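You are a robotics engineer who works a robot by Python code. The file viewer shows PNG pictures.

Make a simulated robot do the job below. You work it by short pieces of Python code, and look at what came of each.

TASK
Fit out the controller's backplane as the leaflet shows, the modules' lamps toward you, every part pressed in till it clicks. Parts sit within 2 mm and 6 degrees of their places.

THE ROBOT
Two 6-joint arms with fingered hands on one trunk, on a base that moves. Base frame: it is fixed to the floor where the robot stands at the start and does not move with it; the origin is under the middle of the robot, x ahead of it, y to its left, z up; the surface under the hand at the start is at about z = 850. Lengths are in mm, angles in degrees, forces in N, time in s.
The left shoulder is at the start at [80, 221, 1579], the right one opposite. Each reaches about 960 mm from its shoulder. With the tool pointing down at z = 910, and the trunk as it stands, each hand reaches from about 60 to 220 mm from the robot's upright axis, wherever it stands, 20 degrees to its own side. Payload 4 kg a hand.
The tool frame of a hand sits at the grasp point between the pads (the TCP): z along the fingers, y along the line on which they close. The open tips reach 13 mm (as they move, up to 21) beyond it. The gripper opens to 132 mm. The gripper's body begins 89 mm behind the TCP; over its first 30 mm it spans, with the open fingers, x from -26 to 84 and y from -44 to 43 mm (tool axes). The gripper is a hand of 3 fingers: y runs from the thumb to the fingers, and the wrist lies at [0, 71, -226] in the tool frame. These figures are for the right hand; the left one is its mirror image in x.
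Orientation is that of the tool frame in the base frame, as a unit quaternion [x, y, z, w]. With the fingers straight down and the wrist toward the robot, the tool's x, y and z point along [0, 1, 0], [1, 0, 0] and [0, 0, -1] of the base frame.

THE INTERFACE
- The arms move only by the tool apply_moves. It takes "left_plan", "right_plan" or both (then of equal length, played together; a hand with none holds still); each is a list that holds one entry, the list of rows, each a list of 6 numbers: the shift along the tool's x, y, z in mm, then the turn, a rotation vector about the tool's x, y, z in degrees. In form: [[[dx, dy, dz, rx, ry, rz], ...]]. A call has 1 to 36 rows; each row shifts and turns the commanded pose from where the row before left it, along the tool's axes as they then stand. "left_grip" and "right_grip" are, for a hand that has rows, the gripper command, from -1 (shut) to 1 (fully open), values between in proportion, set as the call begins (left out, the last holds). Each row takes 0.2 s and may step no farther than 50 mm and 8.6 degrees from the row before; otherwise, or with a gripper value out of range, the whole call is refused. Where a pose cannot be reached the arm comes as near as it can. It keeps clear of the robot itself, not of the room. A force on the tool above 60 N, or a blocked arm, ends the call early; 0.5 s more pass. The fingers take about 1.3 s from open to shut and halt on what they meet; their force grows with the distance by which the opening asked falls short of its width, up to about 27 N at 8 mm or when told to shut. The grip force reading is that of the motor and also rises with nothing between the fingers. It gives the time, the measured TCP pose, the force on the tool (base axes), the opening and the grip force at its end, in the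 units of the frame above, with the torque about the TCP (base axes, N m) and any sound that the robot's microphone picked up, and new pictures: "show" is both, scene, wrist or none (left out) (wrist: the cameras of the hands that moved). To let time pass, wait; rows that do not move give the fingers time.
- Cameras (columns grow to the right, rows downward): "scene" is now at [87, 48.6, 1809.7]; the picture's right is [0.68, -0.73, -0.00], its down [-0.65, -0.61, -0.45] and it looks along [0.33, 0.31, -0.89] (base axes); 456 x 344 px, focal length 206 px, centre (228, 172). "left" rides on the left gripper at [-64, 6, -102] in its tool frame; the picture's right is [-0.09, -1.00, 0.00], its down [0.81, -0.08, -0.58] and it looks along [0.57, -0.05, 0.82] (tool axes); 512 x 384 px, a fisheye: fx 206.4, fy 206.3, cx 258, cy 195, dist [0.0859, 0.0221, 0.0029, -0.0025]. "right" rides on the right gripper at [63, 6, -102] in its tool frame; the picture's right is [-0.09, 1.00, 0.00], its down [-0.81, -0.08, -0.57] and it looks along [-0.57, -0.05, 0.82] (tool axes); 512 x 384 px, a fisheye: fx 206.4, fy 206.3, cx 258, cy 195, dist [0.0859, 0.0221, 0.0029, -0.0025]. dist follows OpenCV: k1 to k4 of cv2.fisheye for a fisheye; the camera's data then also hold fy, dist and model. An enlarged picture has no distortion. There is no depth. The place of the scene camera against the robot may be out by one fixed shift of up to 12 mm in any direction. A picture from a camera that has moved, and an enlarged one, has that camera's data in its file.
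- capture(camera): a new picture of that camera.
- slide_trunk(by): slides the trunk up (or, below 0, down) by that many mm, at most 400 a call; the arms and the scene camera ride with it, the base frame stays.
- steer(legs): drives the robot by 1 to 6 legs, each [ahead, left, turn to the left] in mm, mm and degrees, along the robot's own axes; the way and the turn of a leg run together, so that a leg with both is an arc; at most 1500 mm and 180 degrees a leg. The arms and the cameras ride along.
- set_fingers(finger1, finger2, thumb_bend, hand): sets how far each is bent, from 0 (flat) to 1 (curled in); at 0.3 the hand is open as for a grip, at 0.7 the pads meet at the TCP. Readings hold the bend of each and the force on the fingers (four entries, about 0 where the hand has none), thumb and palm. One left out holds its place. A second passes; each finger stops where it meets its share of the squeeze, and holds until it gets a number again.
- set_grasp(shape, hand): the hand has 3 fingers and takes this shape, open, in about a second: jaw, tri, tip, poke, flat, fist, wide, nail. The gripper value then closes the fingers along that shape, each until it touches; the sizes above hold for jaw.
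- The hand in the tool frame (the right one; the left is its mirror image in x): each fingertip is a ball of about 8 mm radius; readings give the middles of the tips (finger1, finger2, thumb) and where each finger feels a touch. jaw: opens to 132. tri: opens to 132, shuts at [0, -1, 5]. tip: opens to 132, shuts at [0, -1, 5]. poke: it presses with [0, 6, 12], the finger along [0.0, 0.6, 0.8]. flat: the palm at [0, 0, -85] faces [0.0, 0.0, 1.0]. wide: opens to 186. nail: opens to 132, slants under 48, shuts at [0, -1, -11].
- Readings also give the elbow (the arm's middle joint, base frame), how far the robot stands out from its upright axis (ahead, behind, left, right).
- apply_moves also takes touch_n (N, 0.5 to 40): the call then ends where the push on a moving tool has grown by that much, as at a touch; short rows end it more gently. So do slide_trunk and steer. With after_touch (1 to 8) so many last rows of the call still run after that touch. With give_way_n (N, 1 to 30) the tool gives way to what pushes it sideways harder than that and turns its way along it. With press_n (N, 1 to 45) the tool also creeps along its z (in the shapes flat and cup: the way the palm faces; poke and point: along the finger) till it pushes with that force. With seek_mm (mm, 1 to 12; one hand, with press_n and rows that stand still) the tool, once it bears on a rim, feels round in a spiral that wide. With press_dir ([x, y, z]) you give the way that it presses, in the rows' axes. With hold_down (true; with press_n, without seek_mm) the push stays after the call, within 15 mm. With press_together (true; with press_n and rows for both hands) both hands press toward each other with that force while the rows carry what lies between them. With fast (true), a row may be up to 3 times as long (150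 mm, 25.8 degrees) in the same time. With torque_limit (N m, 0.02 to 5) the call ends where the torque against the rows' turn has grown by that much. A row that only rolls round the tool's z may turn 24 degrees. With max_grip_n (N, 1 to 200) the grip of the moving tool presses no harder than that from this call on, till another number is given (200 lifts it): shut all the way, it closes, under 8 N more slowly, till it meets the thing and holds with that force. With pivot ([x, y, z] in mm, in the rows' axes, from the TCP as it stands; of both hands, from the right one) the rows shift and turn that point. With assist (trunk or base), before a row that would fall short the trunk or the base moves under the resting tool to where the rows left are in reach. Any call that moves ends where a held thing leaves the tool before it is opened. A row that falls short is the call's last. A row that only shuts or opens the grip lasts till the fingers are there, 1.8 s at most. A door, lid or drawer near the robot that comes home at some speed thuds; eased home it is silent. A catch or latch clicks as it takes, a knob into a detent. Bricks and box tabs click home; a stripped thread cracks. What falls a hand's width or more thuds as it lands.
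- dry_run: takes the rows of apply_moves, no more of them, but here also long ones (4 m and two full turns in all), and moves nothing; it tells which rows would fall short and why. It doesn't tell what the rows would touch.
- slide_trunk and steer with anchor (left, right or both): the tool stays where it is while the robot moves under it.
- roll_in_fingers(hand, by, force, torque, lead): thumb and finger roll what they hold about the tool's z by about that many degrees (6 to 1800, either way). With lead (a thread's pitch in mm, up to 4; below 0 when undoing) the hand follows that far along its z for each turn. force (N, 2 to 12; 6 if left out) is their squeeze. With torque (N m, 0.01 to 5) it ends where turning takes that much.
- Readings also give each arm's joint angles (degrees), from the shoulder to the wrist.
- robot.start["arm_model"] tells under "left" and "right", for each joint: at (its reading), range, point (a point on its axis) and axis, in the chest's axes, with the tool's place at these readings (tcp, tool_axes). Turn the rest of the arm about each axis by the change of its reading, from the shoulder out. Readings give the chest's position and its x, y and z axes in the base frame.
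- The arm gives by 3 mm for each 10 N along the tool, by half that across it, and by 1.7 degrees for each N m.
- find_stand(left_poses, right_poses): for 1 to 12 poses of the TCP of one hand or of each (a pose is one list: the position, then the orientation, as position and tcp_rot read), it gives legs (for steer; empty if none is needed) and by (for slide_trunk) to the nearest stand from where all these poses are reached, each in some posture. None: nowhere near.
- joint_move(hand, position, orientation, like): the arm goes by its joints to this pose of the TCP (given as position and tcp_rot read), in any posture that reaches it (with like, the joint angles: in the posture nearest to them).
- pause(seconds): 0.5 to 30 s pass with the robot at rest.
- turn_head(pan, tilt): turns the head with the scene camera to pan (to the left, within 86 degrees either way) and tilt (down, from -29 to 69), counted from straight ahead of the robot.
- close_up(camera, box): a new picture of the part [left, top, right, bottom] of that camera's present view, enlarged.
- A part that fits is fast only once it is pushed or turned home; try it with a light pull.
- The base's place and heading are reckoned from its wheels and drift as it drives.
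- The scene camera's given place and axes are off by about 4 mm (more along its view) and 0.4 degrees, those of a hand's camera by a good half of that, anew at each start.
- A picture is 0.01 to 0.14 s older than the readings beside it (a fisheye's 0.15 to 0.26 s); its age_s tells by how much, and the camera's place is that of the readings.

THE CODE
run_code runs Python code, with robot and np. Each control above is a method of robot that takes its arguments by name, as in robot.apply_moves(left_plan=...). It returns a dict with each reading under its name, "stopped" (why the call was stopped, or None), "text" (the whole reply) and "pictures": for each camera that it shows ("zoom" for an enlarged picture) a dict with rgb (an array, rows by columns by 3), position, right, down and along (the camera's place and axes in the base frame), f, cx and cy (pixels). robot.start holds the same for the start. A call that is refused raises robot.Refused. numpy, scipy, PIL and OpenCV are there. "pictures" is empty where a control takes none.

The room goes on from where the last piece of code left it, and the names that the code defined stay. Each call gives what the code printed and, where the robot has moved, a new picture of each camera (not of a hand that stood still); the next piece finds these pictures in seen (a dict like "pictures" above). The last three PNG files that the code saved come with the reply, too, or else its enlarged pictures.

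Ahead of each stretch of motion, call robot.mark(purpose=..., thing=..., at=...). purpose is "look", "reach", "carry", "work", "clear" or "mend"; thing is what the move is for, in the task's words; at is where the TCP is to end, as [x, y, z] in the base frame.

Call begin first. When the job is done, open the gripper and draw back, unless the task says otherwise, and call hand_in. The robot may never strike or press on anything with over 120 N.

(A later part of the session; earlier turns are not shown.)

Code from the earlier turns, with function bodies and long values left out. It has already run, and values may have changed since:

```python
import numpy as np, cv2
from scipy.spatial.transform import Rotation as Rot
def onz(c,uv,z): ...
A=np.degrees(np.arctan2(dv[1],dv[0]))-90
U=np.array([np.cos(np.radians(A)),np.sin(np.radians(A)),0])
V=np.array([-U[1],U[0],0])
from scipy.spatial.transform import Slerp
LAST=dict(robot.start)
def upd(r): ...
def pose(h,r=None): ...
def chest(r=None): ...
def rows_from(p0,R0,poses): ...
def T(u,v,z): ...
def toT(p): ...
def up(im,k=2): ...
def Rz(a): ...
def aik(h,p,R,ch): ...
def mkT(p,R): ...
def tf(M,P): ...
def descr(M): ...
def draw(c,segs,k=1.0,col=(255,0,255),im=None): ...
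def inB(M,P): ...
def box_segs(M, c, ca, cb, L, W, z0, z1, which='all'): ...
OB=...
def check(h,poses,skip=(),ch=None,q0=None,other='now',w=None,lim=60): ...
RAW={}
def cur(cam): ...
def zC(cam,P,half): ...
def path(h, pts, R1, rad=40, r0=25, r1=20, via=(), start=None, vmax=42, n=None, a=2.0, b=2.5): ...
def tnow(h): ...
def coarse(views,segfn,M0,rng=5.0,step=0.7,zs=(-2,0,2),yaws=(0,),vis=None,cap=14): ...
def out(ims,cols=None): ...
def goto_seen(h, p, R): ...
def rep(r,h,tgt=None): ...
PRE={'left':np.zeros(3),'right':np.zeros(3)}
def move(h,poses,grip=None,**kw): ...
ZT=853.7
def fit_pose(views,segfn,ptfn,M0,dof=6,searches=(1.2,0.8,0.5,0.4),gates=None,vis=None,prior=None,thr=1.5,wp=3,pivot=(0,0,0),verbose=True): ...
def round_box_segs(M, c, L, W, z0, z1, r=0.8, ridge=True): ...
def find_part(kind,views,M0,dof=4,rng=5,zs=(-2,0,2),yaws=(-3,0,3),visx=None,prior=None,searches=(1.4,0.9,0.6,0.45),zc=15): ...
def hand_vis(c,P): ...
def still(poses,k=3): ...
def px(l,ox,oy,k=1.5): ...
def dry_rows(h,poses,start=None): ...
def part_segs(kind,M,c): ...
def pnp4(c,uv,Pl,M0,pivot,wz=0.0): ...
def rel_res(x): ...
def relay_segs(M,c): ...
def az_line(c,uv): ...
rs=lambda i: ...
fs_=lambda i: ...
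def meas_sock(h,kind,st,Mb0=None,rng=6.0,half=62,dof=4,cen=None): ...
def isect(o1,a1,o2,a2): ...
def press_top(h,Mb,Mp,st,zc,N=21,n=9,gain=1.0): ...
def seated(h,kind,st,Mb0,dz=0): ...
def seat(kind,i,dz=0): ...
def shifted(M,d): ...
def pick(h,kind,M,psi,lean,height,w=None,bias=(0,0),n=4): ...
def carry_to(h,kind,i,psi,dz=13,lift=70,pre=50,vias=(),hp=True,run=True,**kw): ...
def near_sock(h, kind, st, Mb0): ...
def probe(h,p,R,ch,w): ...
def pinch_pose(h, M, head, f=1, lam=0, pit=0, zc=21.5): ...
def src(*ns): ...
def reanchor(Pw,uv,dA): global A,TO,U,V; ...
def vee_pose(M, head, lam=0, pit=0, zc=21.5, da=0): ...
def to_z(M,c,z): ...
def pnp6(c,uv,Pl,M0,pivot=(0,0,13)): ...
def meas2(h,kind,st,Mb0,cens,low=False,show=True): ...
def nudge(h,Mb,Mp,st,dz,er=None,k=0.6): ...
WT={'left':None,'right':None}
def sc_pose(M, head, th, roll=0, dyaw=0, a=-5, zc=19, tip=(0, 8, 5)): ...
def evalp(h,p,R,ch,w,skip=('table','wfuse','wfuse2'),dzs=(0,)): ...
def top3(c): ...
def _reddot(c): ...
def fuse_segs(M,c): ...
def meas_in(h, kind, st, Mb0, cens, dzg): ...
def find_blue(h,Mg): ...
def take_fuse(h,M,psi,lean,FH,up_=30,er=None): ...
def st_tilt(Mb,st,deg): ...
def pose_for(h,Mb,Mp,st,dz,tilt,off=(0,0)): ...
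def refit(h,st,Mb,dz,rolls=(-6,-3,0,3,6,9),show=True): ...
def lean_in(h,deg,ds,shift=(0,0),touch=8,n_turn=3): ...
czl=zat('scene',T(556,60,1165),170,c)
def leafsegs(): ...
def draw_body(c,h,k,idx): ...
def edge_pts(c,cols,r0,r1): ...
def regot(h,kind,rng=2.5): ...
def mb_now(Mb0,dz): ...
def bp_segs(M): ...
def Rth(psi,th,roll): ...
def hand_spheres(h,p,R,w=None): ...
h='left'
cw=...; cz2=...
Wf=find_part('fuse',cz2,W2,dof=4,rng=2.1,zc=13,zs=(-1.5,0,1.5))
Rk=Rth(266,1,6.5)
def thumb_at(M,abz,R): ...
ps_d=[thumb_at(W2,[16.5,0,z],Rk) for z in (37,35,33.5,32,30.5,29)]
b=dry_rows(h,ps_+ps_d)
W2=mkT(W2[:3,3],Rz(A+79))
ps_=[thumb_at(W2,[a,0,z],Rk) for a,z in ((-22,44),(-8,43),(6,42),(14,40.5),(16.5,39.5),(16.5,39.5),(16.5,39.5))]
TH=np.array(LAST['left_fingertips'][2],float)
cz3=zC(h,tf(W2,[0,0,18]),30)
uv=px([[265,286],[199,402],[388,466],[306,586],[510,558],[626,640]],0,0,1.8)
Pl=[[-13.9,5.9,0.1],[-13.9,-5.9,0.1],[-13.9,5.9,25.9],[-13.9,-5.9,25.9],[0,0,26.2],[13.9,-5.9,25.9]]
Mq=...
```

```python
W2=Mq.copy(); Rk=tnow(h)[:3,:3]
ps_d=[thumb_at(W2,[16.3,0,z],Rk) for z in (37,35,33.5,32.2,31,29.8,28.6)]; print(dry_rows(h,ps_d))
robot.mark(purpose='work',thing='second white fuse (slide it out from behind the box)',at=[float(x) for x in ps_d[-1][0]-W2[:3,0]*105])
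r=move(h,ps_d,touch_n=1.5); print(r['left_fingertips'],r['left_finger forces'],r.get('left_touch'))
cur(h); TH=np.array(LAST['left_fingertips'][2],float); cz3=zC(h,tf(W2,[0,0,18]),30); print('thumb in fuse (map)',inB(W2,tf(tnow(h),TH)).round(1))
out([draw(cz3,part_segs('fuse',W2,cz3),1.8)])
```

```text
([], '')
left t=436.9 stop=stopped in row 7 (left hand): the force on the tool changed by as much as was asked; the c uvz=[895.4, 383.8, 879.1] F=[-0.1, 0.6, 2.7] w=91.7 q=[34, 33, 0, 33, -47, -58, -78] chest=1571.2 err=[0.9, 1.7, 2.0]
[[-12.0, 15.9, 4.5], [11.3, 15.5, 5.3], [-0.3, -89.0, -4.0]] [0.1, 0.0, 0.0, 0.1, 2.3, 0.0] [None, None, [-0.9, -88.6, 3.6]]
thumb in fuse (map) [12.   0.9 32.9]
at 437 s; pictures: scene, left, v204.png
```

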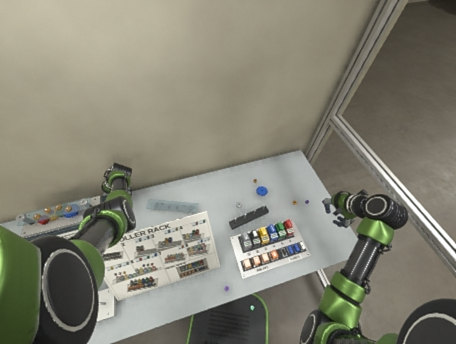

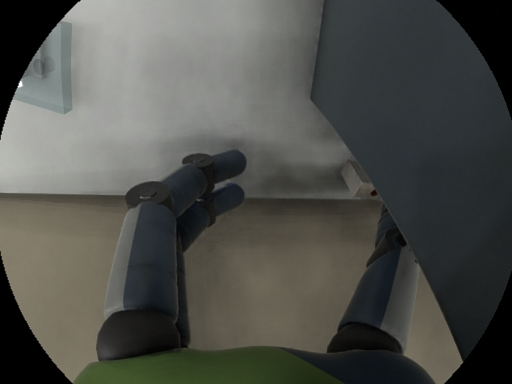

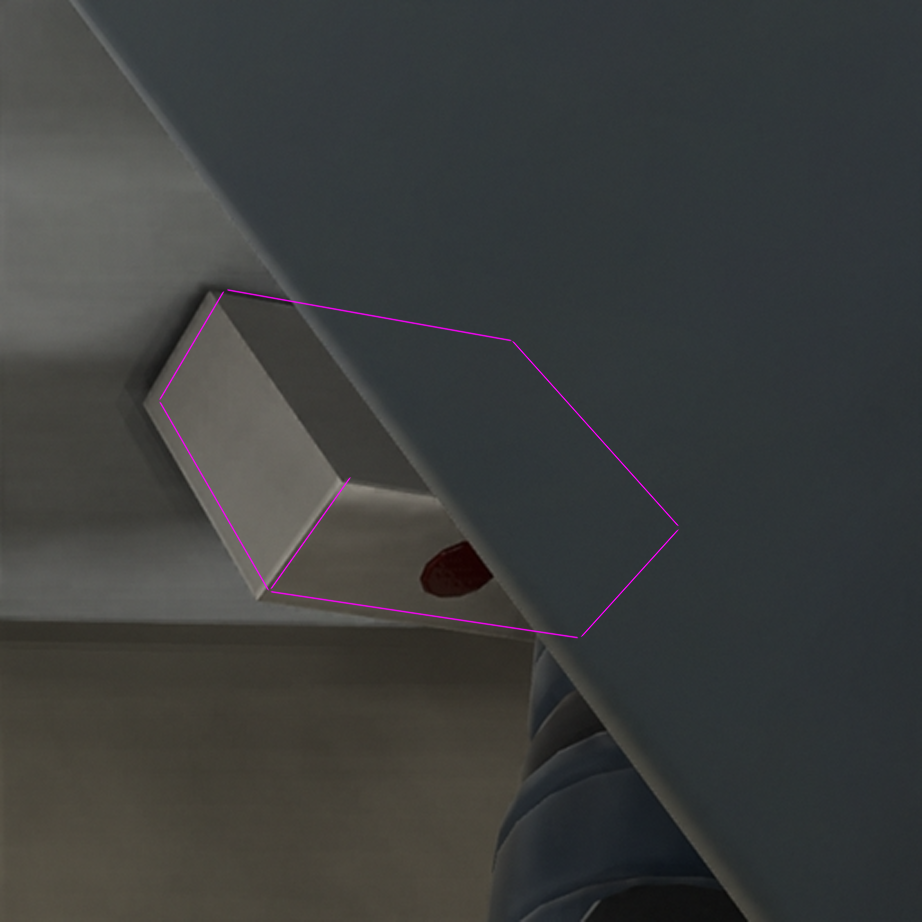

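```python
def drag(h,dirv,steps,N=3,turn=None):
    p0,R0=pose(h); s=np.cumsum(steps); ps=[(p0+dirv*x,R0) for x in s]
    b=dry_rows(h,ps); assert not b[0],b
    r=upd(robot.apply_moves(**{h+'_plan':[rows_from(p0,R0,ps)]},press_n=N,press_dir=[float(x) for x in R0.T@np.array([0,0,-1.])])); rep(r,h,ps[-1])
    F=np.array(r[h+'_force']); print('F along',round(F@dirv,2),r[h+'_fingertips'][2],r[h+'_finger forces'],r.get(h+'_touch')); return r
ax=-W2[:3,0]; r=drag(h,ax,[2,4,5,5,4,2])
cur(h); TH=np.array(LAST['left_fingertips'][2],float); Wg=shifted(W2,ax*23); cz3=zC(h,tf(Wg,[0,0,16]),30); out([draw(cz3,part_segs('fuse',Wg,cz3),1.8)])
```

```text
left t=438.6 stop=None uvz=[890.9, 362.5, 878.6] F=[0.1, 0.1, 1.1] w=94.4 q=[32, 31, 0, 36, -46, -61, -77] chest=1571.2 err=[-0.8, 0.3, -0.5]
F along -0.04 [0.0, -92.6, -4.7] [0.0, 0.1, 0.1, 0.1, 2.1, 0.0] [None, None, [-1.1, -92.0, 1.7]]
at 439 s; pictures: scene, left, v205.png
```

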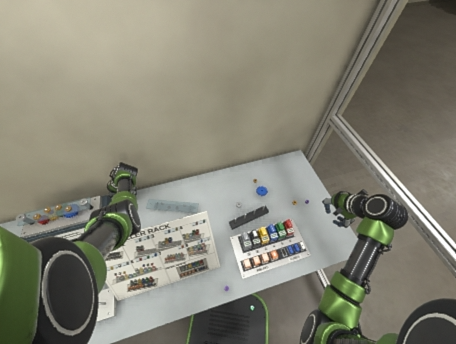

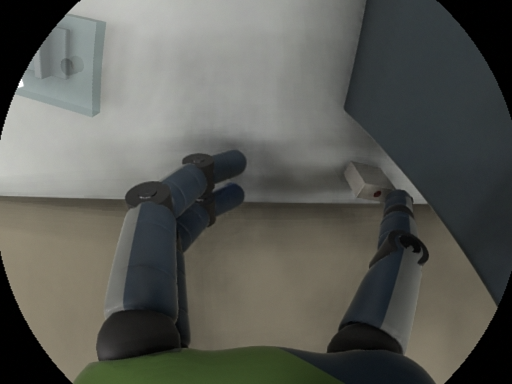

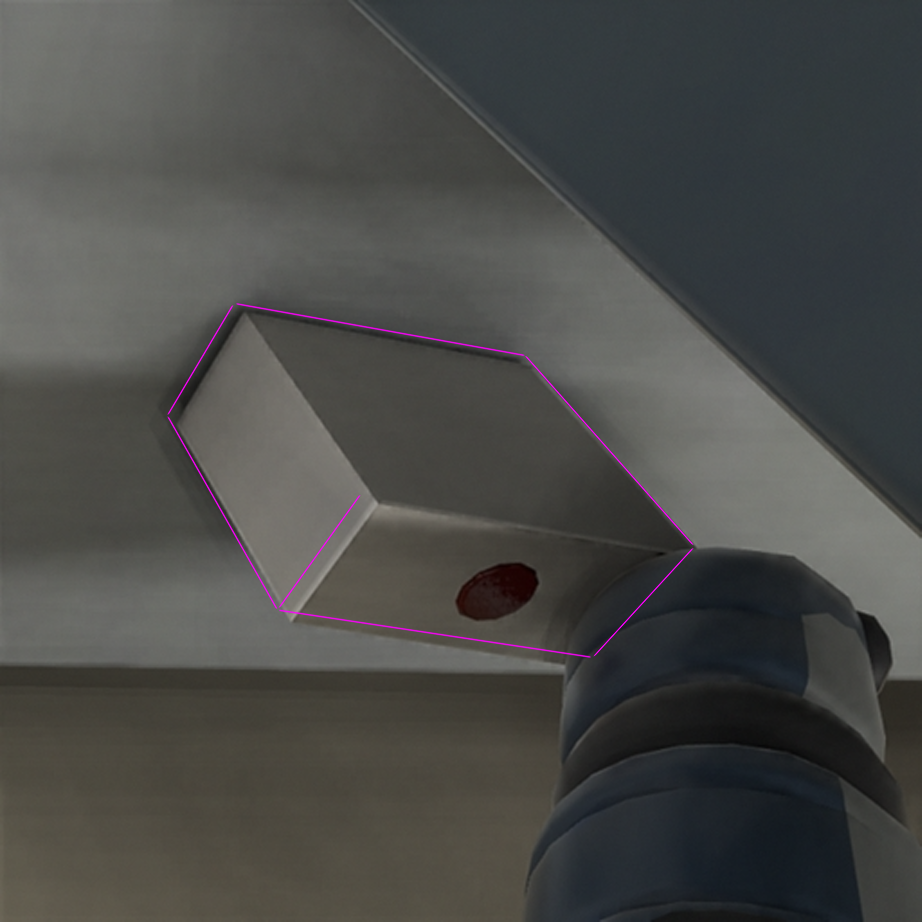

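```python
p0,R0=pose(h); check(h,[(p0+ax*x,R0) for x in (30,55,76)],lim=30,skip=('wfuse2',))
r=drag(h,ax,[3,7,11,13,13,12,9,5,3])
cur(h); TH=np.array(LAST['left_fingertips'][2],float); Wg=shifted(W2,ax*98); cz3=zC(h,tf(Wg,[0,0,16]),30)
Wn=find_part('fuse',cz3,Wg,dof=4,rng=3.5,zc=13,zs=(-1,0,1),yaws=(-6,-3,0,3,6)); print(descr(Wn),'thumb in fuse',inB(Wn,tf(tnow(h),TH)).round(1))
cg=zC(h,T(825,265,862),45); out([draw(cz3,part_segs('fuse',Wn,cz3),1.7),up(cg['rgb'],1.7)])
```

```text
left rows 3 bad [] end q [24.0, 27.0, 0.0, 43.0, -45.0, -68.0, -73.0] minmargin 36.2 {'leaf': (18, 2), 'wall': (26, 0), 'sample': (22, 0), 'table': (10, 0), 'glass': (17, 2)}
left t=440.9 stop=None uvz=[877.2, 285.5, 876.8] F=[-0.2, 0.1, 3.4] w=94.9 q=[24, 26, 0, 44, -45, -69, -73] chest=1571.7 err=[-0.8, -2.1, -1.8]
F along -0.18 [0.0, -92.6, -4.7] [0.0, 0.0, 0.0, 0.0, 3.2, 0.0] [None, None, [-1.1, -91.7, 1.5]]
fit [(171, 1)] med 0.043 inl 0.9
([881.79, 363.8, 854.33], [79.4, 0.0, 0.0]) thumb in fuse [15.1  0.7 30.1]
at 441 s; pictures: scene, left, v206.png
```

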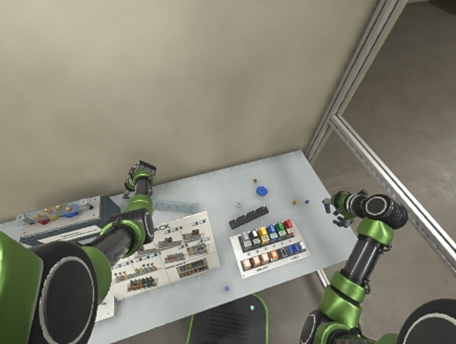

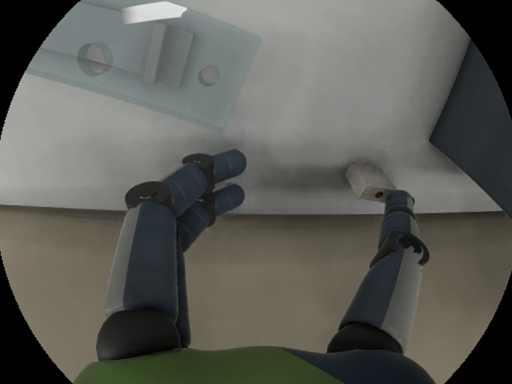

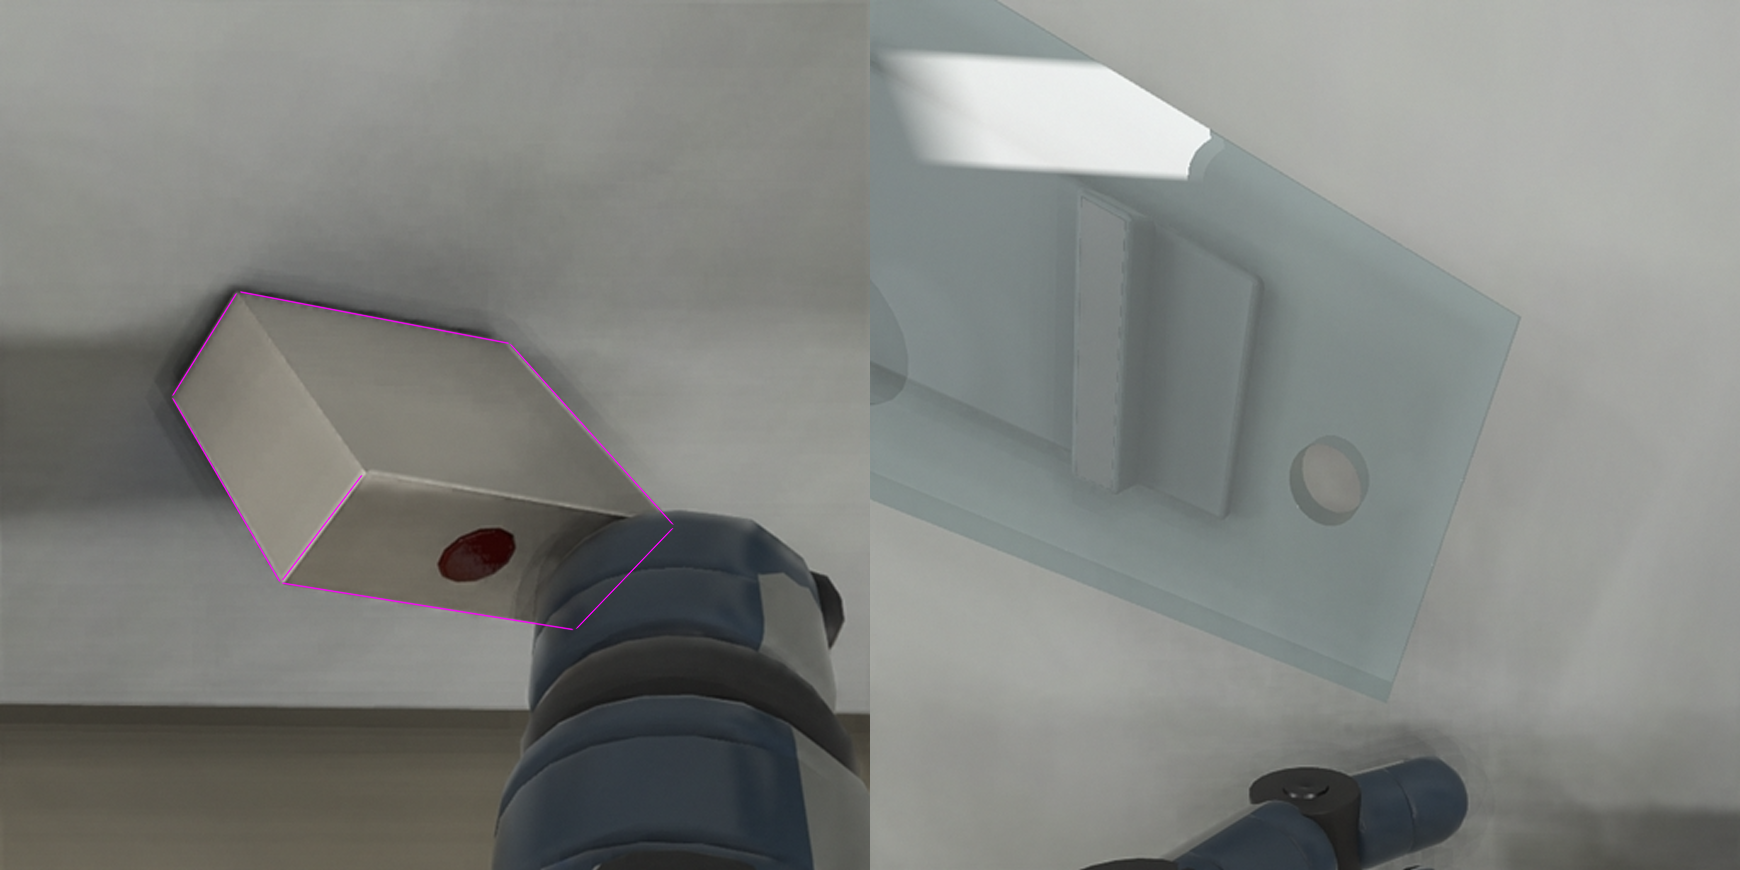

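```python
for z in (860,866,872,878,884):
    a_=toT(onz(cg,px([[1389,682],[1520,317]],870,0,1.7),z)); s_=toT(onz(czl,px([[1090,217],[1072,268]],866,0,1.9),z))
    print(z,a_[:,:2].round(1).tolist(),'width',round(np.linalg.norm(a_[0]-a_[1]),1),'| scene',(s_[:,:2]-[5.8,1.8]).round(1).tolist(),round(np.linalg.norm(s_[0]-s_[1]),1))
W2=Wn.copy(); OB['wfuse2']=(*toT(W2[:3,3])[:2],79.4,28,12,880)
```

```text
860 [[849.8, 264.4], [802.2, 284.9]] width 51.7 | scene [[842.5, 269.6], [796.5, 287.3]] 49.3
866 [[847.1, 265.3], [802.2, 284.6]] width 48.9 | scene [[838.9, 267.6], [793.2, 285.2]] 49.0
872 [[844.5, 266.2], [802.1, 284.4]] width 46.1 | scene [[835.2, 265.7], [789.8, 283.2]] 48.7
878 [[841.9, 267.1], [802.1, 284.2]] width 43.3 | scene [[831.6, 263.8], [786.4, 281.2]] 48.4
884 [[839.3, 268.0], [802.1, 284.0]] width 40.5 | scene [[827.9, 261.9], [783.1, 279.1]] 48.1
at 441 s; pictures: none, as the robot has not moved
```

```python
p0,R0=pose(h); WT['left']=None
Rn=Rth(262,-3,6); TH50=np.array([0,-33,9.])
pn,Rn1=goto_seen(h,tf(W2,[5.6,-17.5,41])-Rn@TH50,Rn); print(toT(pn).round())
PRE[h]=np.array([0,0,1.0]); psL=[(p0+[0,0,6],R0),(p0+[0,0,17],R0)]
psM=still(path(h,[p0+[0,0,30]+V*18+U*6,pn],Rn1,start=psL[-1],r0=0,r1=3,rad=15,vmax=16),2)
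check(h,psL+psM,lim=30,w=50,skip=('wfuse2',)); b=dry_rows(h,psL+psM); print(b,[toT(p).round().tolist() for p,_ in psM])
```

```text
[893. 333. 906.]
left rows 10 bad [] end q [31.0, 28.0, 0.0, 47.0, -38.0, -65.0, -88.0] minmargin 42.0 {'leaf': (13, 1), 'wall': (17, 7), 'table': (9, 0), 'glass': (18, 0)}
([], '') [[879.0, 289.0, 897.0], [882.0, 299.0, 902.0], [886.0, 311.0, 905.0], [890.0, 323.0, 906.0], [892.0, 330.0, 906.0], [893.0, 333.0, 906.0], [893.0, 333.0, 906.0], [893.0, 333.0, 906.0]]
at 441 s; pictures: scene
```

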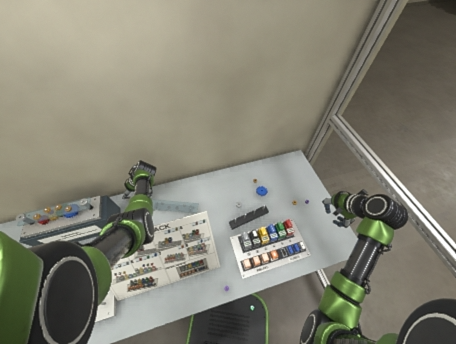

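```python
psL=[(p0+[0,0,8],R0),(p0+[0,0,22],R0)]
r=move(h,psL)
psM=still(path(h,[p0+[0,0,31]+V*18+U*6,pn],Rn1,r0=0,r1=3,rad=15,vmax=16),2); r=move(h,psM,grip=50)
cur(h); TH=np.array(LAST['left_fingertips'][2],float); print(LAST['left_fingertips'])
cz3=zC(h,tf(W2,[0,0,15]),28); Wn=find_part('fuse',cz3,W2,dof=4,rng=3.5,zc=13,zs=(-1.5,0,1.5),yaws=(-4,-2,0,2,4)); print(descr(Wn),'thumb in fuse',inB(Wn,tf(tnow(h),TH)).round(1))
out([draw(cz3,part_segs('fuse',Wn,cz3),1.7)])
```

```text
left t=441.9 stop=None uvz=[878.7, 285.7, 899.0] F=[-1.0, 0.0, 0.0] w=92.3 q=[24, 24, 0, 52, -43, -72, -78] chest=1571.7 err=[1.5, 0.2, 0.2]
left t=443.9 stop=None uvz=[892.6, 333.6, 905.8] F=[-0.3, 0.7, 0.3] w=49.6 q=[31, 26, 0, 50, -38, -66, -89] chest=1572.6 err=[-0.6, 0.5, 0.2]
  >> left_mean force: [-0.15, 0.36, -0.12]
[[-11.9, 32.1, 5.0], [11.1, 31.9, 4.8], [-0.1, -33.9, 4.0]]
fit [(220, 1)] med 0.03 inl 1.0
([882.23, 363.29, 854.36], [79.65, 0.0, 0.0]) thumb in fuse [  6.7 -14.9  45.6]
at 444 s; pictures: scene, left, v207.png
```

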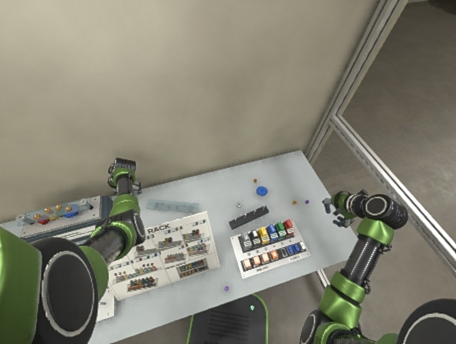

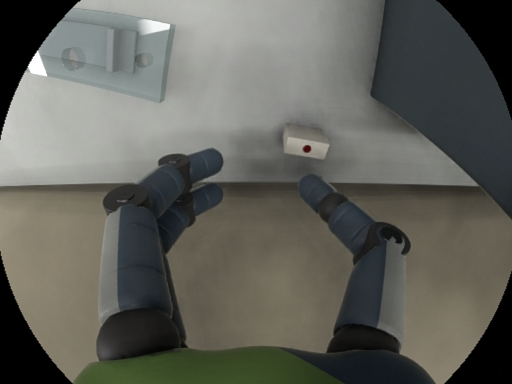

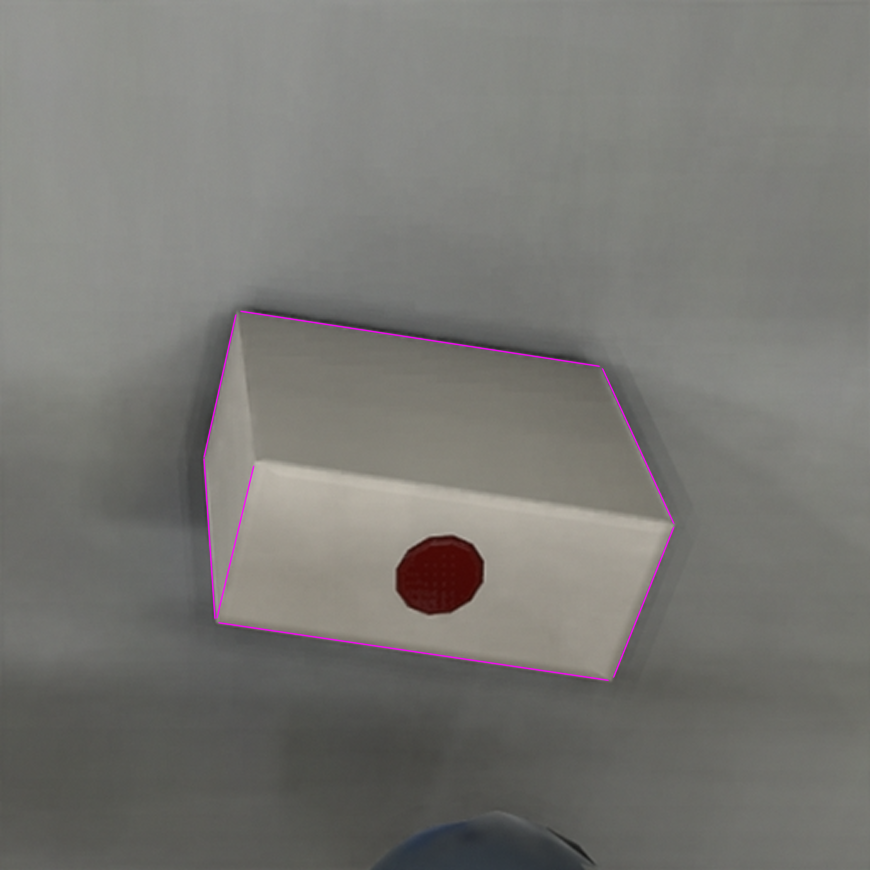

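```python
from scipy.optimize import minimize
def simpush(pts,mu,r=6.8,c=15.0,ds=0.15):
    # quasi-static point pushing with an ellipsoid limit surface
    x=np.zeros(2); th=0.; P=np.array(pts,float); L=np.r_[0,np.cumsum(np.linalg.norm(np.diff(P,axis=0),axis=1))]; s=np.arange(0,L[-1],ds); B=np.c_[np.interp(s,L,P[:,0]),np.interp(s,L,P[:,1])]
    for b0,b1 in zip(B[:-1],B[1:]):
        Rm=np.array([[np.cos(th),-np.sin(th)],[np.sin(th),np.cos(th)]]); b=Rm.T@(b1-x); q=np.clip(b,[-14,-6],[14,6]); d=np.linalg.norm(b-q)
        if d>=r: continue
        n=(q-b)/d; t=np.array([-n[1],n[0]]); v=Rm.T@(b1-b0); v=n*(r-d)+t*(v@t); j=np.array([-q[1],q[0]]); K=np.eye(2)+np.outer(j,j)/c**2; f=np.linalg.solve(K,v)
        if abs(f@t)>mu*(f@n):
            fd=n+t*mu*np.sign(f@t); f=fd*(r-d)/((K@fd)@n)
        x=x+Rm@f; th+=(j@f)/c**2
    Rm=np.array([[np.cos(th),-np.sin(th)],[np.sin(th),np.cos(th)]]); return x.round(1).tolist(),round(np.degrees(th)),(Rm.T@(B[-1]-x)).round(1).tolist()
def arc(a0,h0,h1,L,lead=5,n=9):
    p=np.array([a0,-12.8]); d=np.array([np.cos(np.radians(h0)),np.sin(np.radians(h0))]); o=[p-d*lead,p.copy()]
    for k in range(n): a=np.radians(h0+(h1-h0)*(k+0.5)/n); p=p+np.array([np.cos(a),np.sin(a)])*L/n; o.append(p.copy())
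    return o
for a0,h0,h1,L in [(11,90,90,45),(11,80,130,45),(11,75,145,45),(11,80,130,55),(11,70,150,55),(11,85,120,55),(11,90,140,50)]:
    print((a0,h0,h1,L),[simpush(arc(a0+e,h0,h1,L),mu,c=c_) for mu,e,c_ in ((0.6,0,15),(1.2,0,15),(1.2,-2,15),(1.2,2,12))])
```

```text
(11, 90, 90, 45) [([-5.8, 25.8], 66, [12.7, -12.8]), ([-3.5, 30.1], 69, [7.1, -12.8]), ([-3.9, 34.8], 65, [3.1, -12.8]), ([-2.8, 18.0], 77, [17.4, -12.2])]
(11, 80, 130, 45) [([-13.2, 31.2], 69, [2.8, -12.8]), ([-13.2, 31.2], 69, [2.8, -12.8]), ([-14.3, 34.2], 59, [2.0, -12.8]), ([-10.6, 25.5], 99, [1.9, -12.8])]
(11, 75, 145, 45) [([-16.4, 29.2], 66, [3.2, -12.8]), ([-16.4, 29.2], 66, [3.2, -12.8]), ([-17.3, 32.3], 55, [2.5, -12.8]), ([-13.9, 23.8], 98, [1.4, -12.8])]
(11, 80, 130, 55) [([-15.9, 37.2], 83, [3.1, -12.8]), ([-15.6, 39.1], 83, [1.1, -12.8]), ([-17.1, 42.3], 71, [0.6, -12.8]), ([-10.1, 26.4], 109, [8.6, -12.8])]
(11, 70, 150, 55) [([-19.1, 35.6], 79, [1.6, -12.8]), ([-19.1, 35.6], 79, [1.6, -12.8]), ([-20.4, 39.0], 65, [1.2, -12.8]), ([-15.9, 29.5], 116, [-0.4, -12.8])]
(11, 85, 120, 55) [([-14.2, 35.1], 83, [6.5, -12.8]), ([-13.5, 40.2], 84, [1.1, -12.8]), ([-15.0, 43.4], 73, [0.4, -12.8]), ([-8.4, 24.5], 102, [13.0, -12.8])]
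(11, 90, 140, 50) [([-22.4, 32.8], 70, [2.7, -12.8]), ([-22.4, 32.8], 70, [2.7, -12.8]), ([-23.4, 36.1], 57, [2.2, -12.8]), ([-19.6, 27.1], 105, [0.6, -12.8])]
at 444 s; pictures: none, as the robot has not moved
```

```python
W2=Wn.copy(); Rk=tnow(h)[:3,:3]; pts=arc(11,82,125,36,lead=5.5,n=7)
ps_=[thumb_at(W2,[pts[0][0],pts[0][1]-0.5,z],Rk) for z in (36,23,14,11.5)]+[thumb_at(W2,[a,b_,11.3],Rk) for a,b_ in pts[1:]]
ps_=still(ps_,2); Q=check(h,ps_,lim=25,skip=('wfuse2',),w=50); b=dry_rows(h,ps_); print(b,max(aik(h,p,R,chest())[1] for p,R in ps_))
```

```text
left rows 14 bad [] end q [32.0, 23.0, 0.0, 49.0, -39.0, -62.0, -87.0] minmargin 26.6 {'leaf': (-2, 11), 'wall': (13, 3), 'sample': (7, 11), 'table': (-2, 8), 'glass': (22, 11)}
([], '') 713.6277049580519
at 444 s; pictures: scene
```

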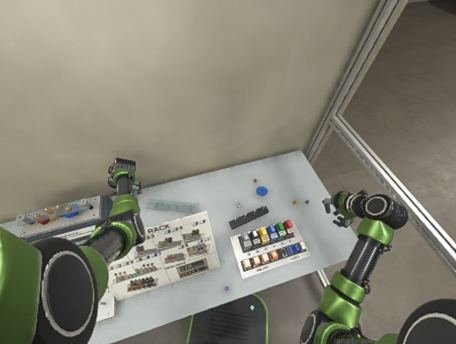

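```python
Re=Rth(262,-2,-1); sl=Slerp([0,1],Rot.from_matrix([Rk,Re])); n_=len(pts)-1
ps_=[thumb_at(W2,[pts[0][0],pts[0][1]-0.5,z],Rk) for z in (36,23,14,11.8)]+[thumb_at(W2,[a,b_,11.6],sl((i+1)/n_).as_matrix()) for i,(a,b_) in enumerate(pts[1:])]
ps_=still(ps_,2); Q=check(h,ps_,lim=25,skip=('wfuse2',),w=50); b=dry_rows(h,ps_); print(b,max(aik(h,p,R,chest())[1] for p,R in ps_))
if not b[0]:
    robot.mark(purpose='work',thing='second white fuse (turn it to be gripped)',at=[float(x) for x in ps_[-1][0]])
    r=move(h,ps_,touch_n=4); cur(h); TH=np.array(LAST['left_fingertips'][2],float); print('thumb in old fuse frame',inB(W2,tf(tnow(h),TH)).round(1))
    cz3=zC(h,tf(W2,[-10,20,13]),34); out([up(cz3['rgb'],1.8)])
```

```text
left rows 14 bad [] end q [30.0, 30.0, 0.0, 37.0, -42.0, -65.0, -86.0] minmargin 26.8 {'wall': (13, 3), 'sample': (11, 11), 'table': (-2, 11), 'glass': (22, 11)}
([], '') 713.4287538399615
left t=447.6 stop=None uvz=[858.9, 336.3, 871.5] F=[-0.3, -0.2, -0.4] w=49.7 q=[31, 28, 0, 41, -41, -66, -87] chest=1572.6 err=[2.1, 0.4, 0.4]
  >> left_mean force: [-0.13, 0.07, -0.23]
thumb in old fuse frame [ 3.  20.7 10.9]
at 448 s; pictures: scene, left, v208.png
```

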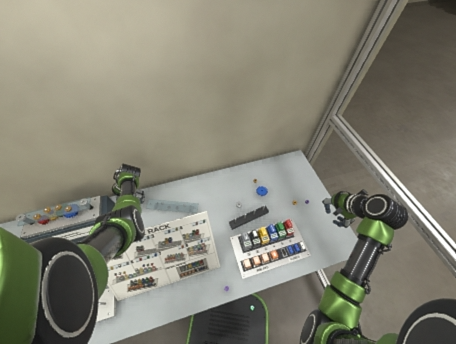

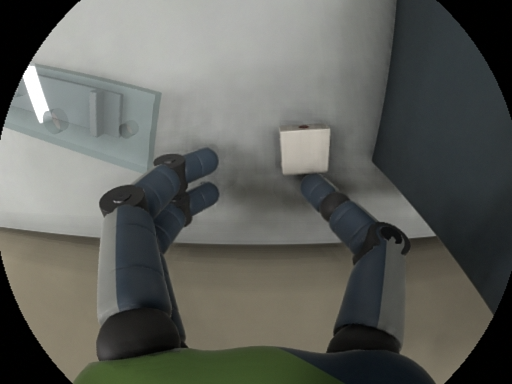

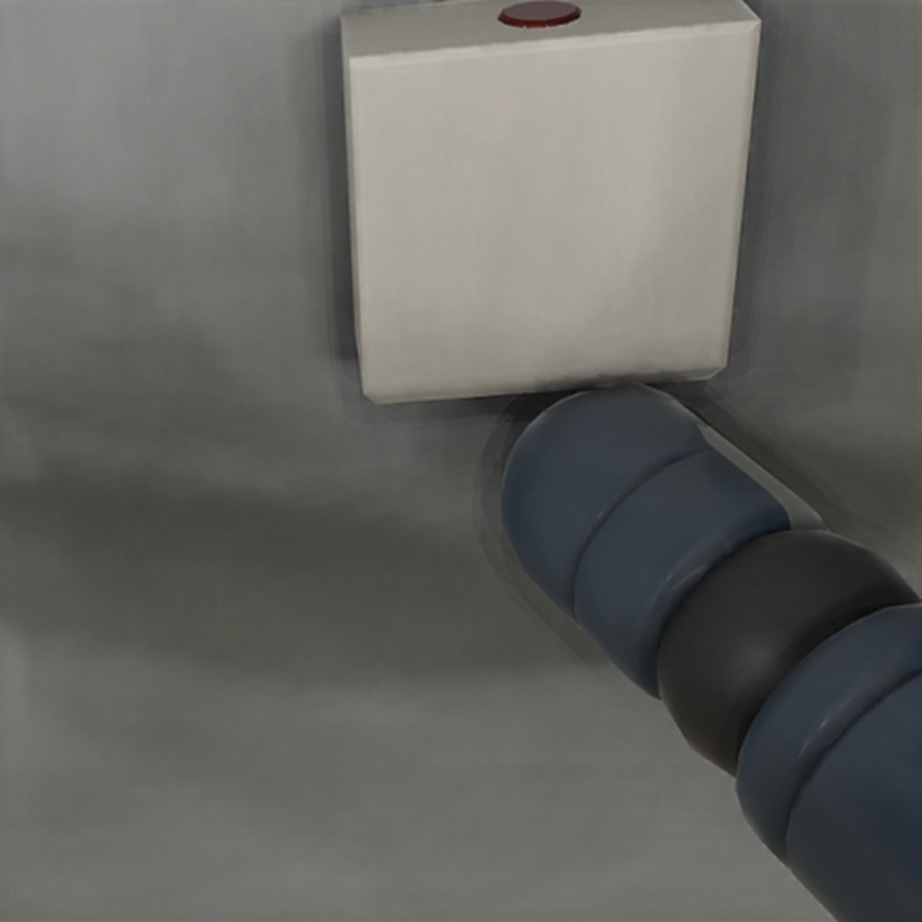

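```python
def lying(u,v,head,z=854.0):
    # fuse on its side: long axis along head, dot pointing to head+90; (u,v) is its middle
    ax=Rz(A+head)@np.array([1.,0,0]); zf=Rz(90)@ax; R=np.c_[ax,np.cross(zf,ax),zf]; return mkT(T(u,v,z+6)-zf*13,R)
def fit_lying(c,u,v,head,rng=4):
    best=None
    segf=lambda M,c_:round_box_segs(M@LY,c_,28,12,0,26,0.3,ridge=False)
    ptf=lambda M,c_:[]
    M0=mkT(T(u,v,854.0),Rz(A+head)); M1=coarse([c],segf,M0,rng=rng,zs=(-1.5,0,1.5),yaws=(-6,-3,0,3,6),vis=hand_vis)
    M=fit_pose([c],segf,ptf,M1,4,(1.4,0.9,0.6,0.45),vis=lambda M,c_,P:hand_vis(c_,P),thr=1.0); return M
LY=np.linalg.inv(mkT(T(0,0,854.0),Rz(A)))@lying(0,0,0)
P=onz(RAW[h],np.array([[305.,151.]]),ZT+12)[0]; t=toT(P); print(t); cz=zC(h,P-[0,0,5],30)
ML=fit_lying(cz,t[0],t[1],85); print(descr(ML),'tips',inB(ML,tf(tnow(h),np.array(LAST['left_fingertips'],float))).round(1).tolist())
cw=zC(h,T(835,390,860),50); print('box',toT(onz(RAW[h],np.array([[372.,159.],[385,80]]),ZT)).round(1).tolist())
out([draw(cz,box_segs(ML@LY,cz,0,0,28,12,0,26),1.7)])
```

```text
[840.4 363.7 865.7]
fit [(201, 0)] med 0.053 inl 1.0
([840.41, 362.83, 851.19], [93.47, 0.0, 0.0]) tips [[-57.2, 2.4, 15.3], [-60.9, -20.2, 15.6], [5.8, -22.3, 14.0]]
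box [[850.5, 412.2, 853.7], [800.4, 411.0, 853.7]]
at 448 s; pictures: v209.png
```

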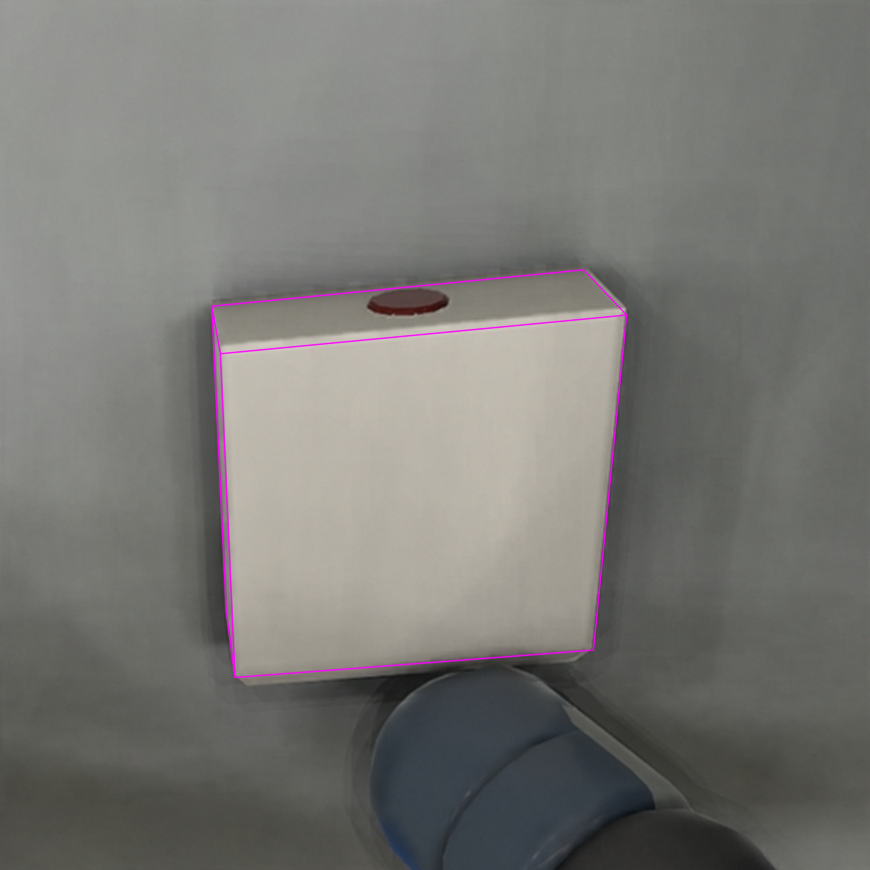

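```python
cl=robot.capture(camera='left')['pictures']['left']; cs=robot.capture(camera='scene')['pictures']['scene']
from PIL import Image
Image.fromarray(cl['rgb']).resize((1024,768),Image.LANCZOS).save('l.png'); Image.fromarray(cs['rgb']).resize((1368,1032),Image.LANCZOS).save('s.png')
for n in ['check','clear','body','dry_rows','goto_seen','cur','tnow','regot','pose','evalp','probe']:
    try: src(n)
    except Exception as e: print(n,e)
```

```text
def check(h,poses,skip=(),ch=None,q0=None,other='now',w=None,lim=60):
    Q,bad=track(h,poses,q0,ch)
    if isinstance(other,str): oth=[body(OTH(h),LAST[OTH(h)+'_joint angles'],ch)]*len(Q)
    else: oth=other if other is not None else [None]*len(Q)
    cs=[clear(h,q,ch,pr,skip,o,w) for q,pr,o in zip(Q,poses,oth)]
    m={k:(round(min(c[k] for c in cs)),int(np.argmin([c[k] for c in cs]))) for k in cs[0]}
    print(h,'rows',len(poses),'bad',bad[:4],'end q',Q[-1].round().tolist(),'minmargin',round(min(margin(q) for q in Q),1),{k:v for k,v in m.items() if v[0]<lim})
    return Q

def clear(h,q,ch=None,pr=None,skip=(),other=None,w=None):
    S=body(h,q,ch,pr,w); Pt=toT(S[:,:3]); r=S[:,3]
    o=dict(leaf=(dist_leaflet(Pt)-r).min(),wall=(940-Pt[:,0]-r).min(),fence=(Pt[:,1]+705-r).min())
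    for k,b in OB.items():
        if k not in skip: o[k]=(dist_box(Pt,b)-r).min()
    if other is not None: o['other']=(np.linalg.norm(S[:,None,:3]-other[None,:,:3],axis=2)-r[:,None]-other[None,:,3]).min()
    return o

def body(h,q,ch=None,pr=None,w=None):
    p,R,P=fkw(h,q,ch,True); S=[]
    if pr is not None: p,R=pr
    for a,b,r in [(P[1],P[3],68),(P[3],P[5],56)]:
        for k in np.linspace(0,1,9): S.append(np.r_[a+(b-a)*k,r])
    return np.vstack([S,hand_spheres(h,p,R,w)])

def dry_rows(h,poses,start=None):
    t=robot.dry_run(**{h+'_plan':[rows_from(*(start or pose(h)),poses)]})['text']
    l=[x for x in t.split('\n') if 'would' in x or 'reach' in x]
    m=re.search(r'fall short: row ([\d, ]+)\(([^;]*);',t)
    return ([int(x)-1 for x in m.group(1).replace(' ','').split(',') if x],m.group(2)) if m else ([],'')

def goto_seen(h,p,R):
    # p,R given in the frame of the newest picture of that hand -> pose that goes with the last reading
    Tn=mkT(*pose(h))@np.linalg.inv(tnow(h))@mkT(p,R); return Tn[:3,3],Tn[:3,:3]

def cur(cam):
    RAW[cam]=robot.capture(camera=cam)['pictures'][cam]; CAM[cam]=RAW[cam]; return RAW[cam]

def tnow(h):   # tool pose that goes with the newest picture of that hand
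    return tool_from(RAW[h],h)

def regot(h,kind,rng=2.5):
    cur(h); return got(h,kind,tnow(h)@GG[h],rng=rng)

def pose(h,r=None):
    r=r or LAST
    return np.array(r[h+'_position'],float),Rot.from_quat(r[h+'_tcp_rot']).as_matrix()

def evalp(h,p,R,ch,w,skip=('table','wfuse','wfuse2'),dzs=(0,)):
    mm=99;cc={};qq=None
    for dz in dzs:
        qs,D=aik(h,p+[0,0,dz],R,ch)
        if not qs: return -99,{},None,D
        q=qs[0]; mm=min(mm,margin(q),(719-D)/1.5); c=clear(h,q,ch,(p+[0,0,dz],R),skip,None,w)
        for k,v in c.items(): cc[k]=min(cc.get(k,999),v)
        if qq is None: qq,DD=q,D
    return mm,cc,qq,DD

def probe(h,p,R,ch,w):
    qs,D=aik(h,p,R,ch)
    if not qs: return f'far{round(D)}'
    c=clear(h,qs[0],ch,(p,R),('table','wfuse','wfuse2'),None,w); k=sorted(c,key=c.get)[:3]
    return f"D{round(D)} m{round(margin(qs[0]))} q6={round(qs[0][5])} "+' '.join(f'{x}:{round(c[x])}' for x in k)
at 448 s; pictures: l.png, s.png
```

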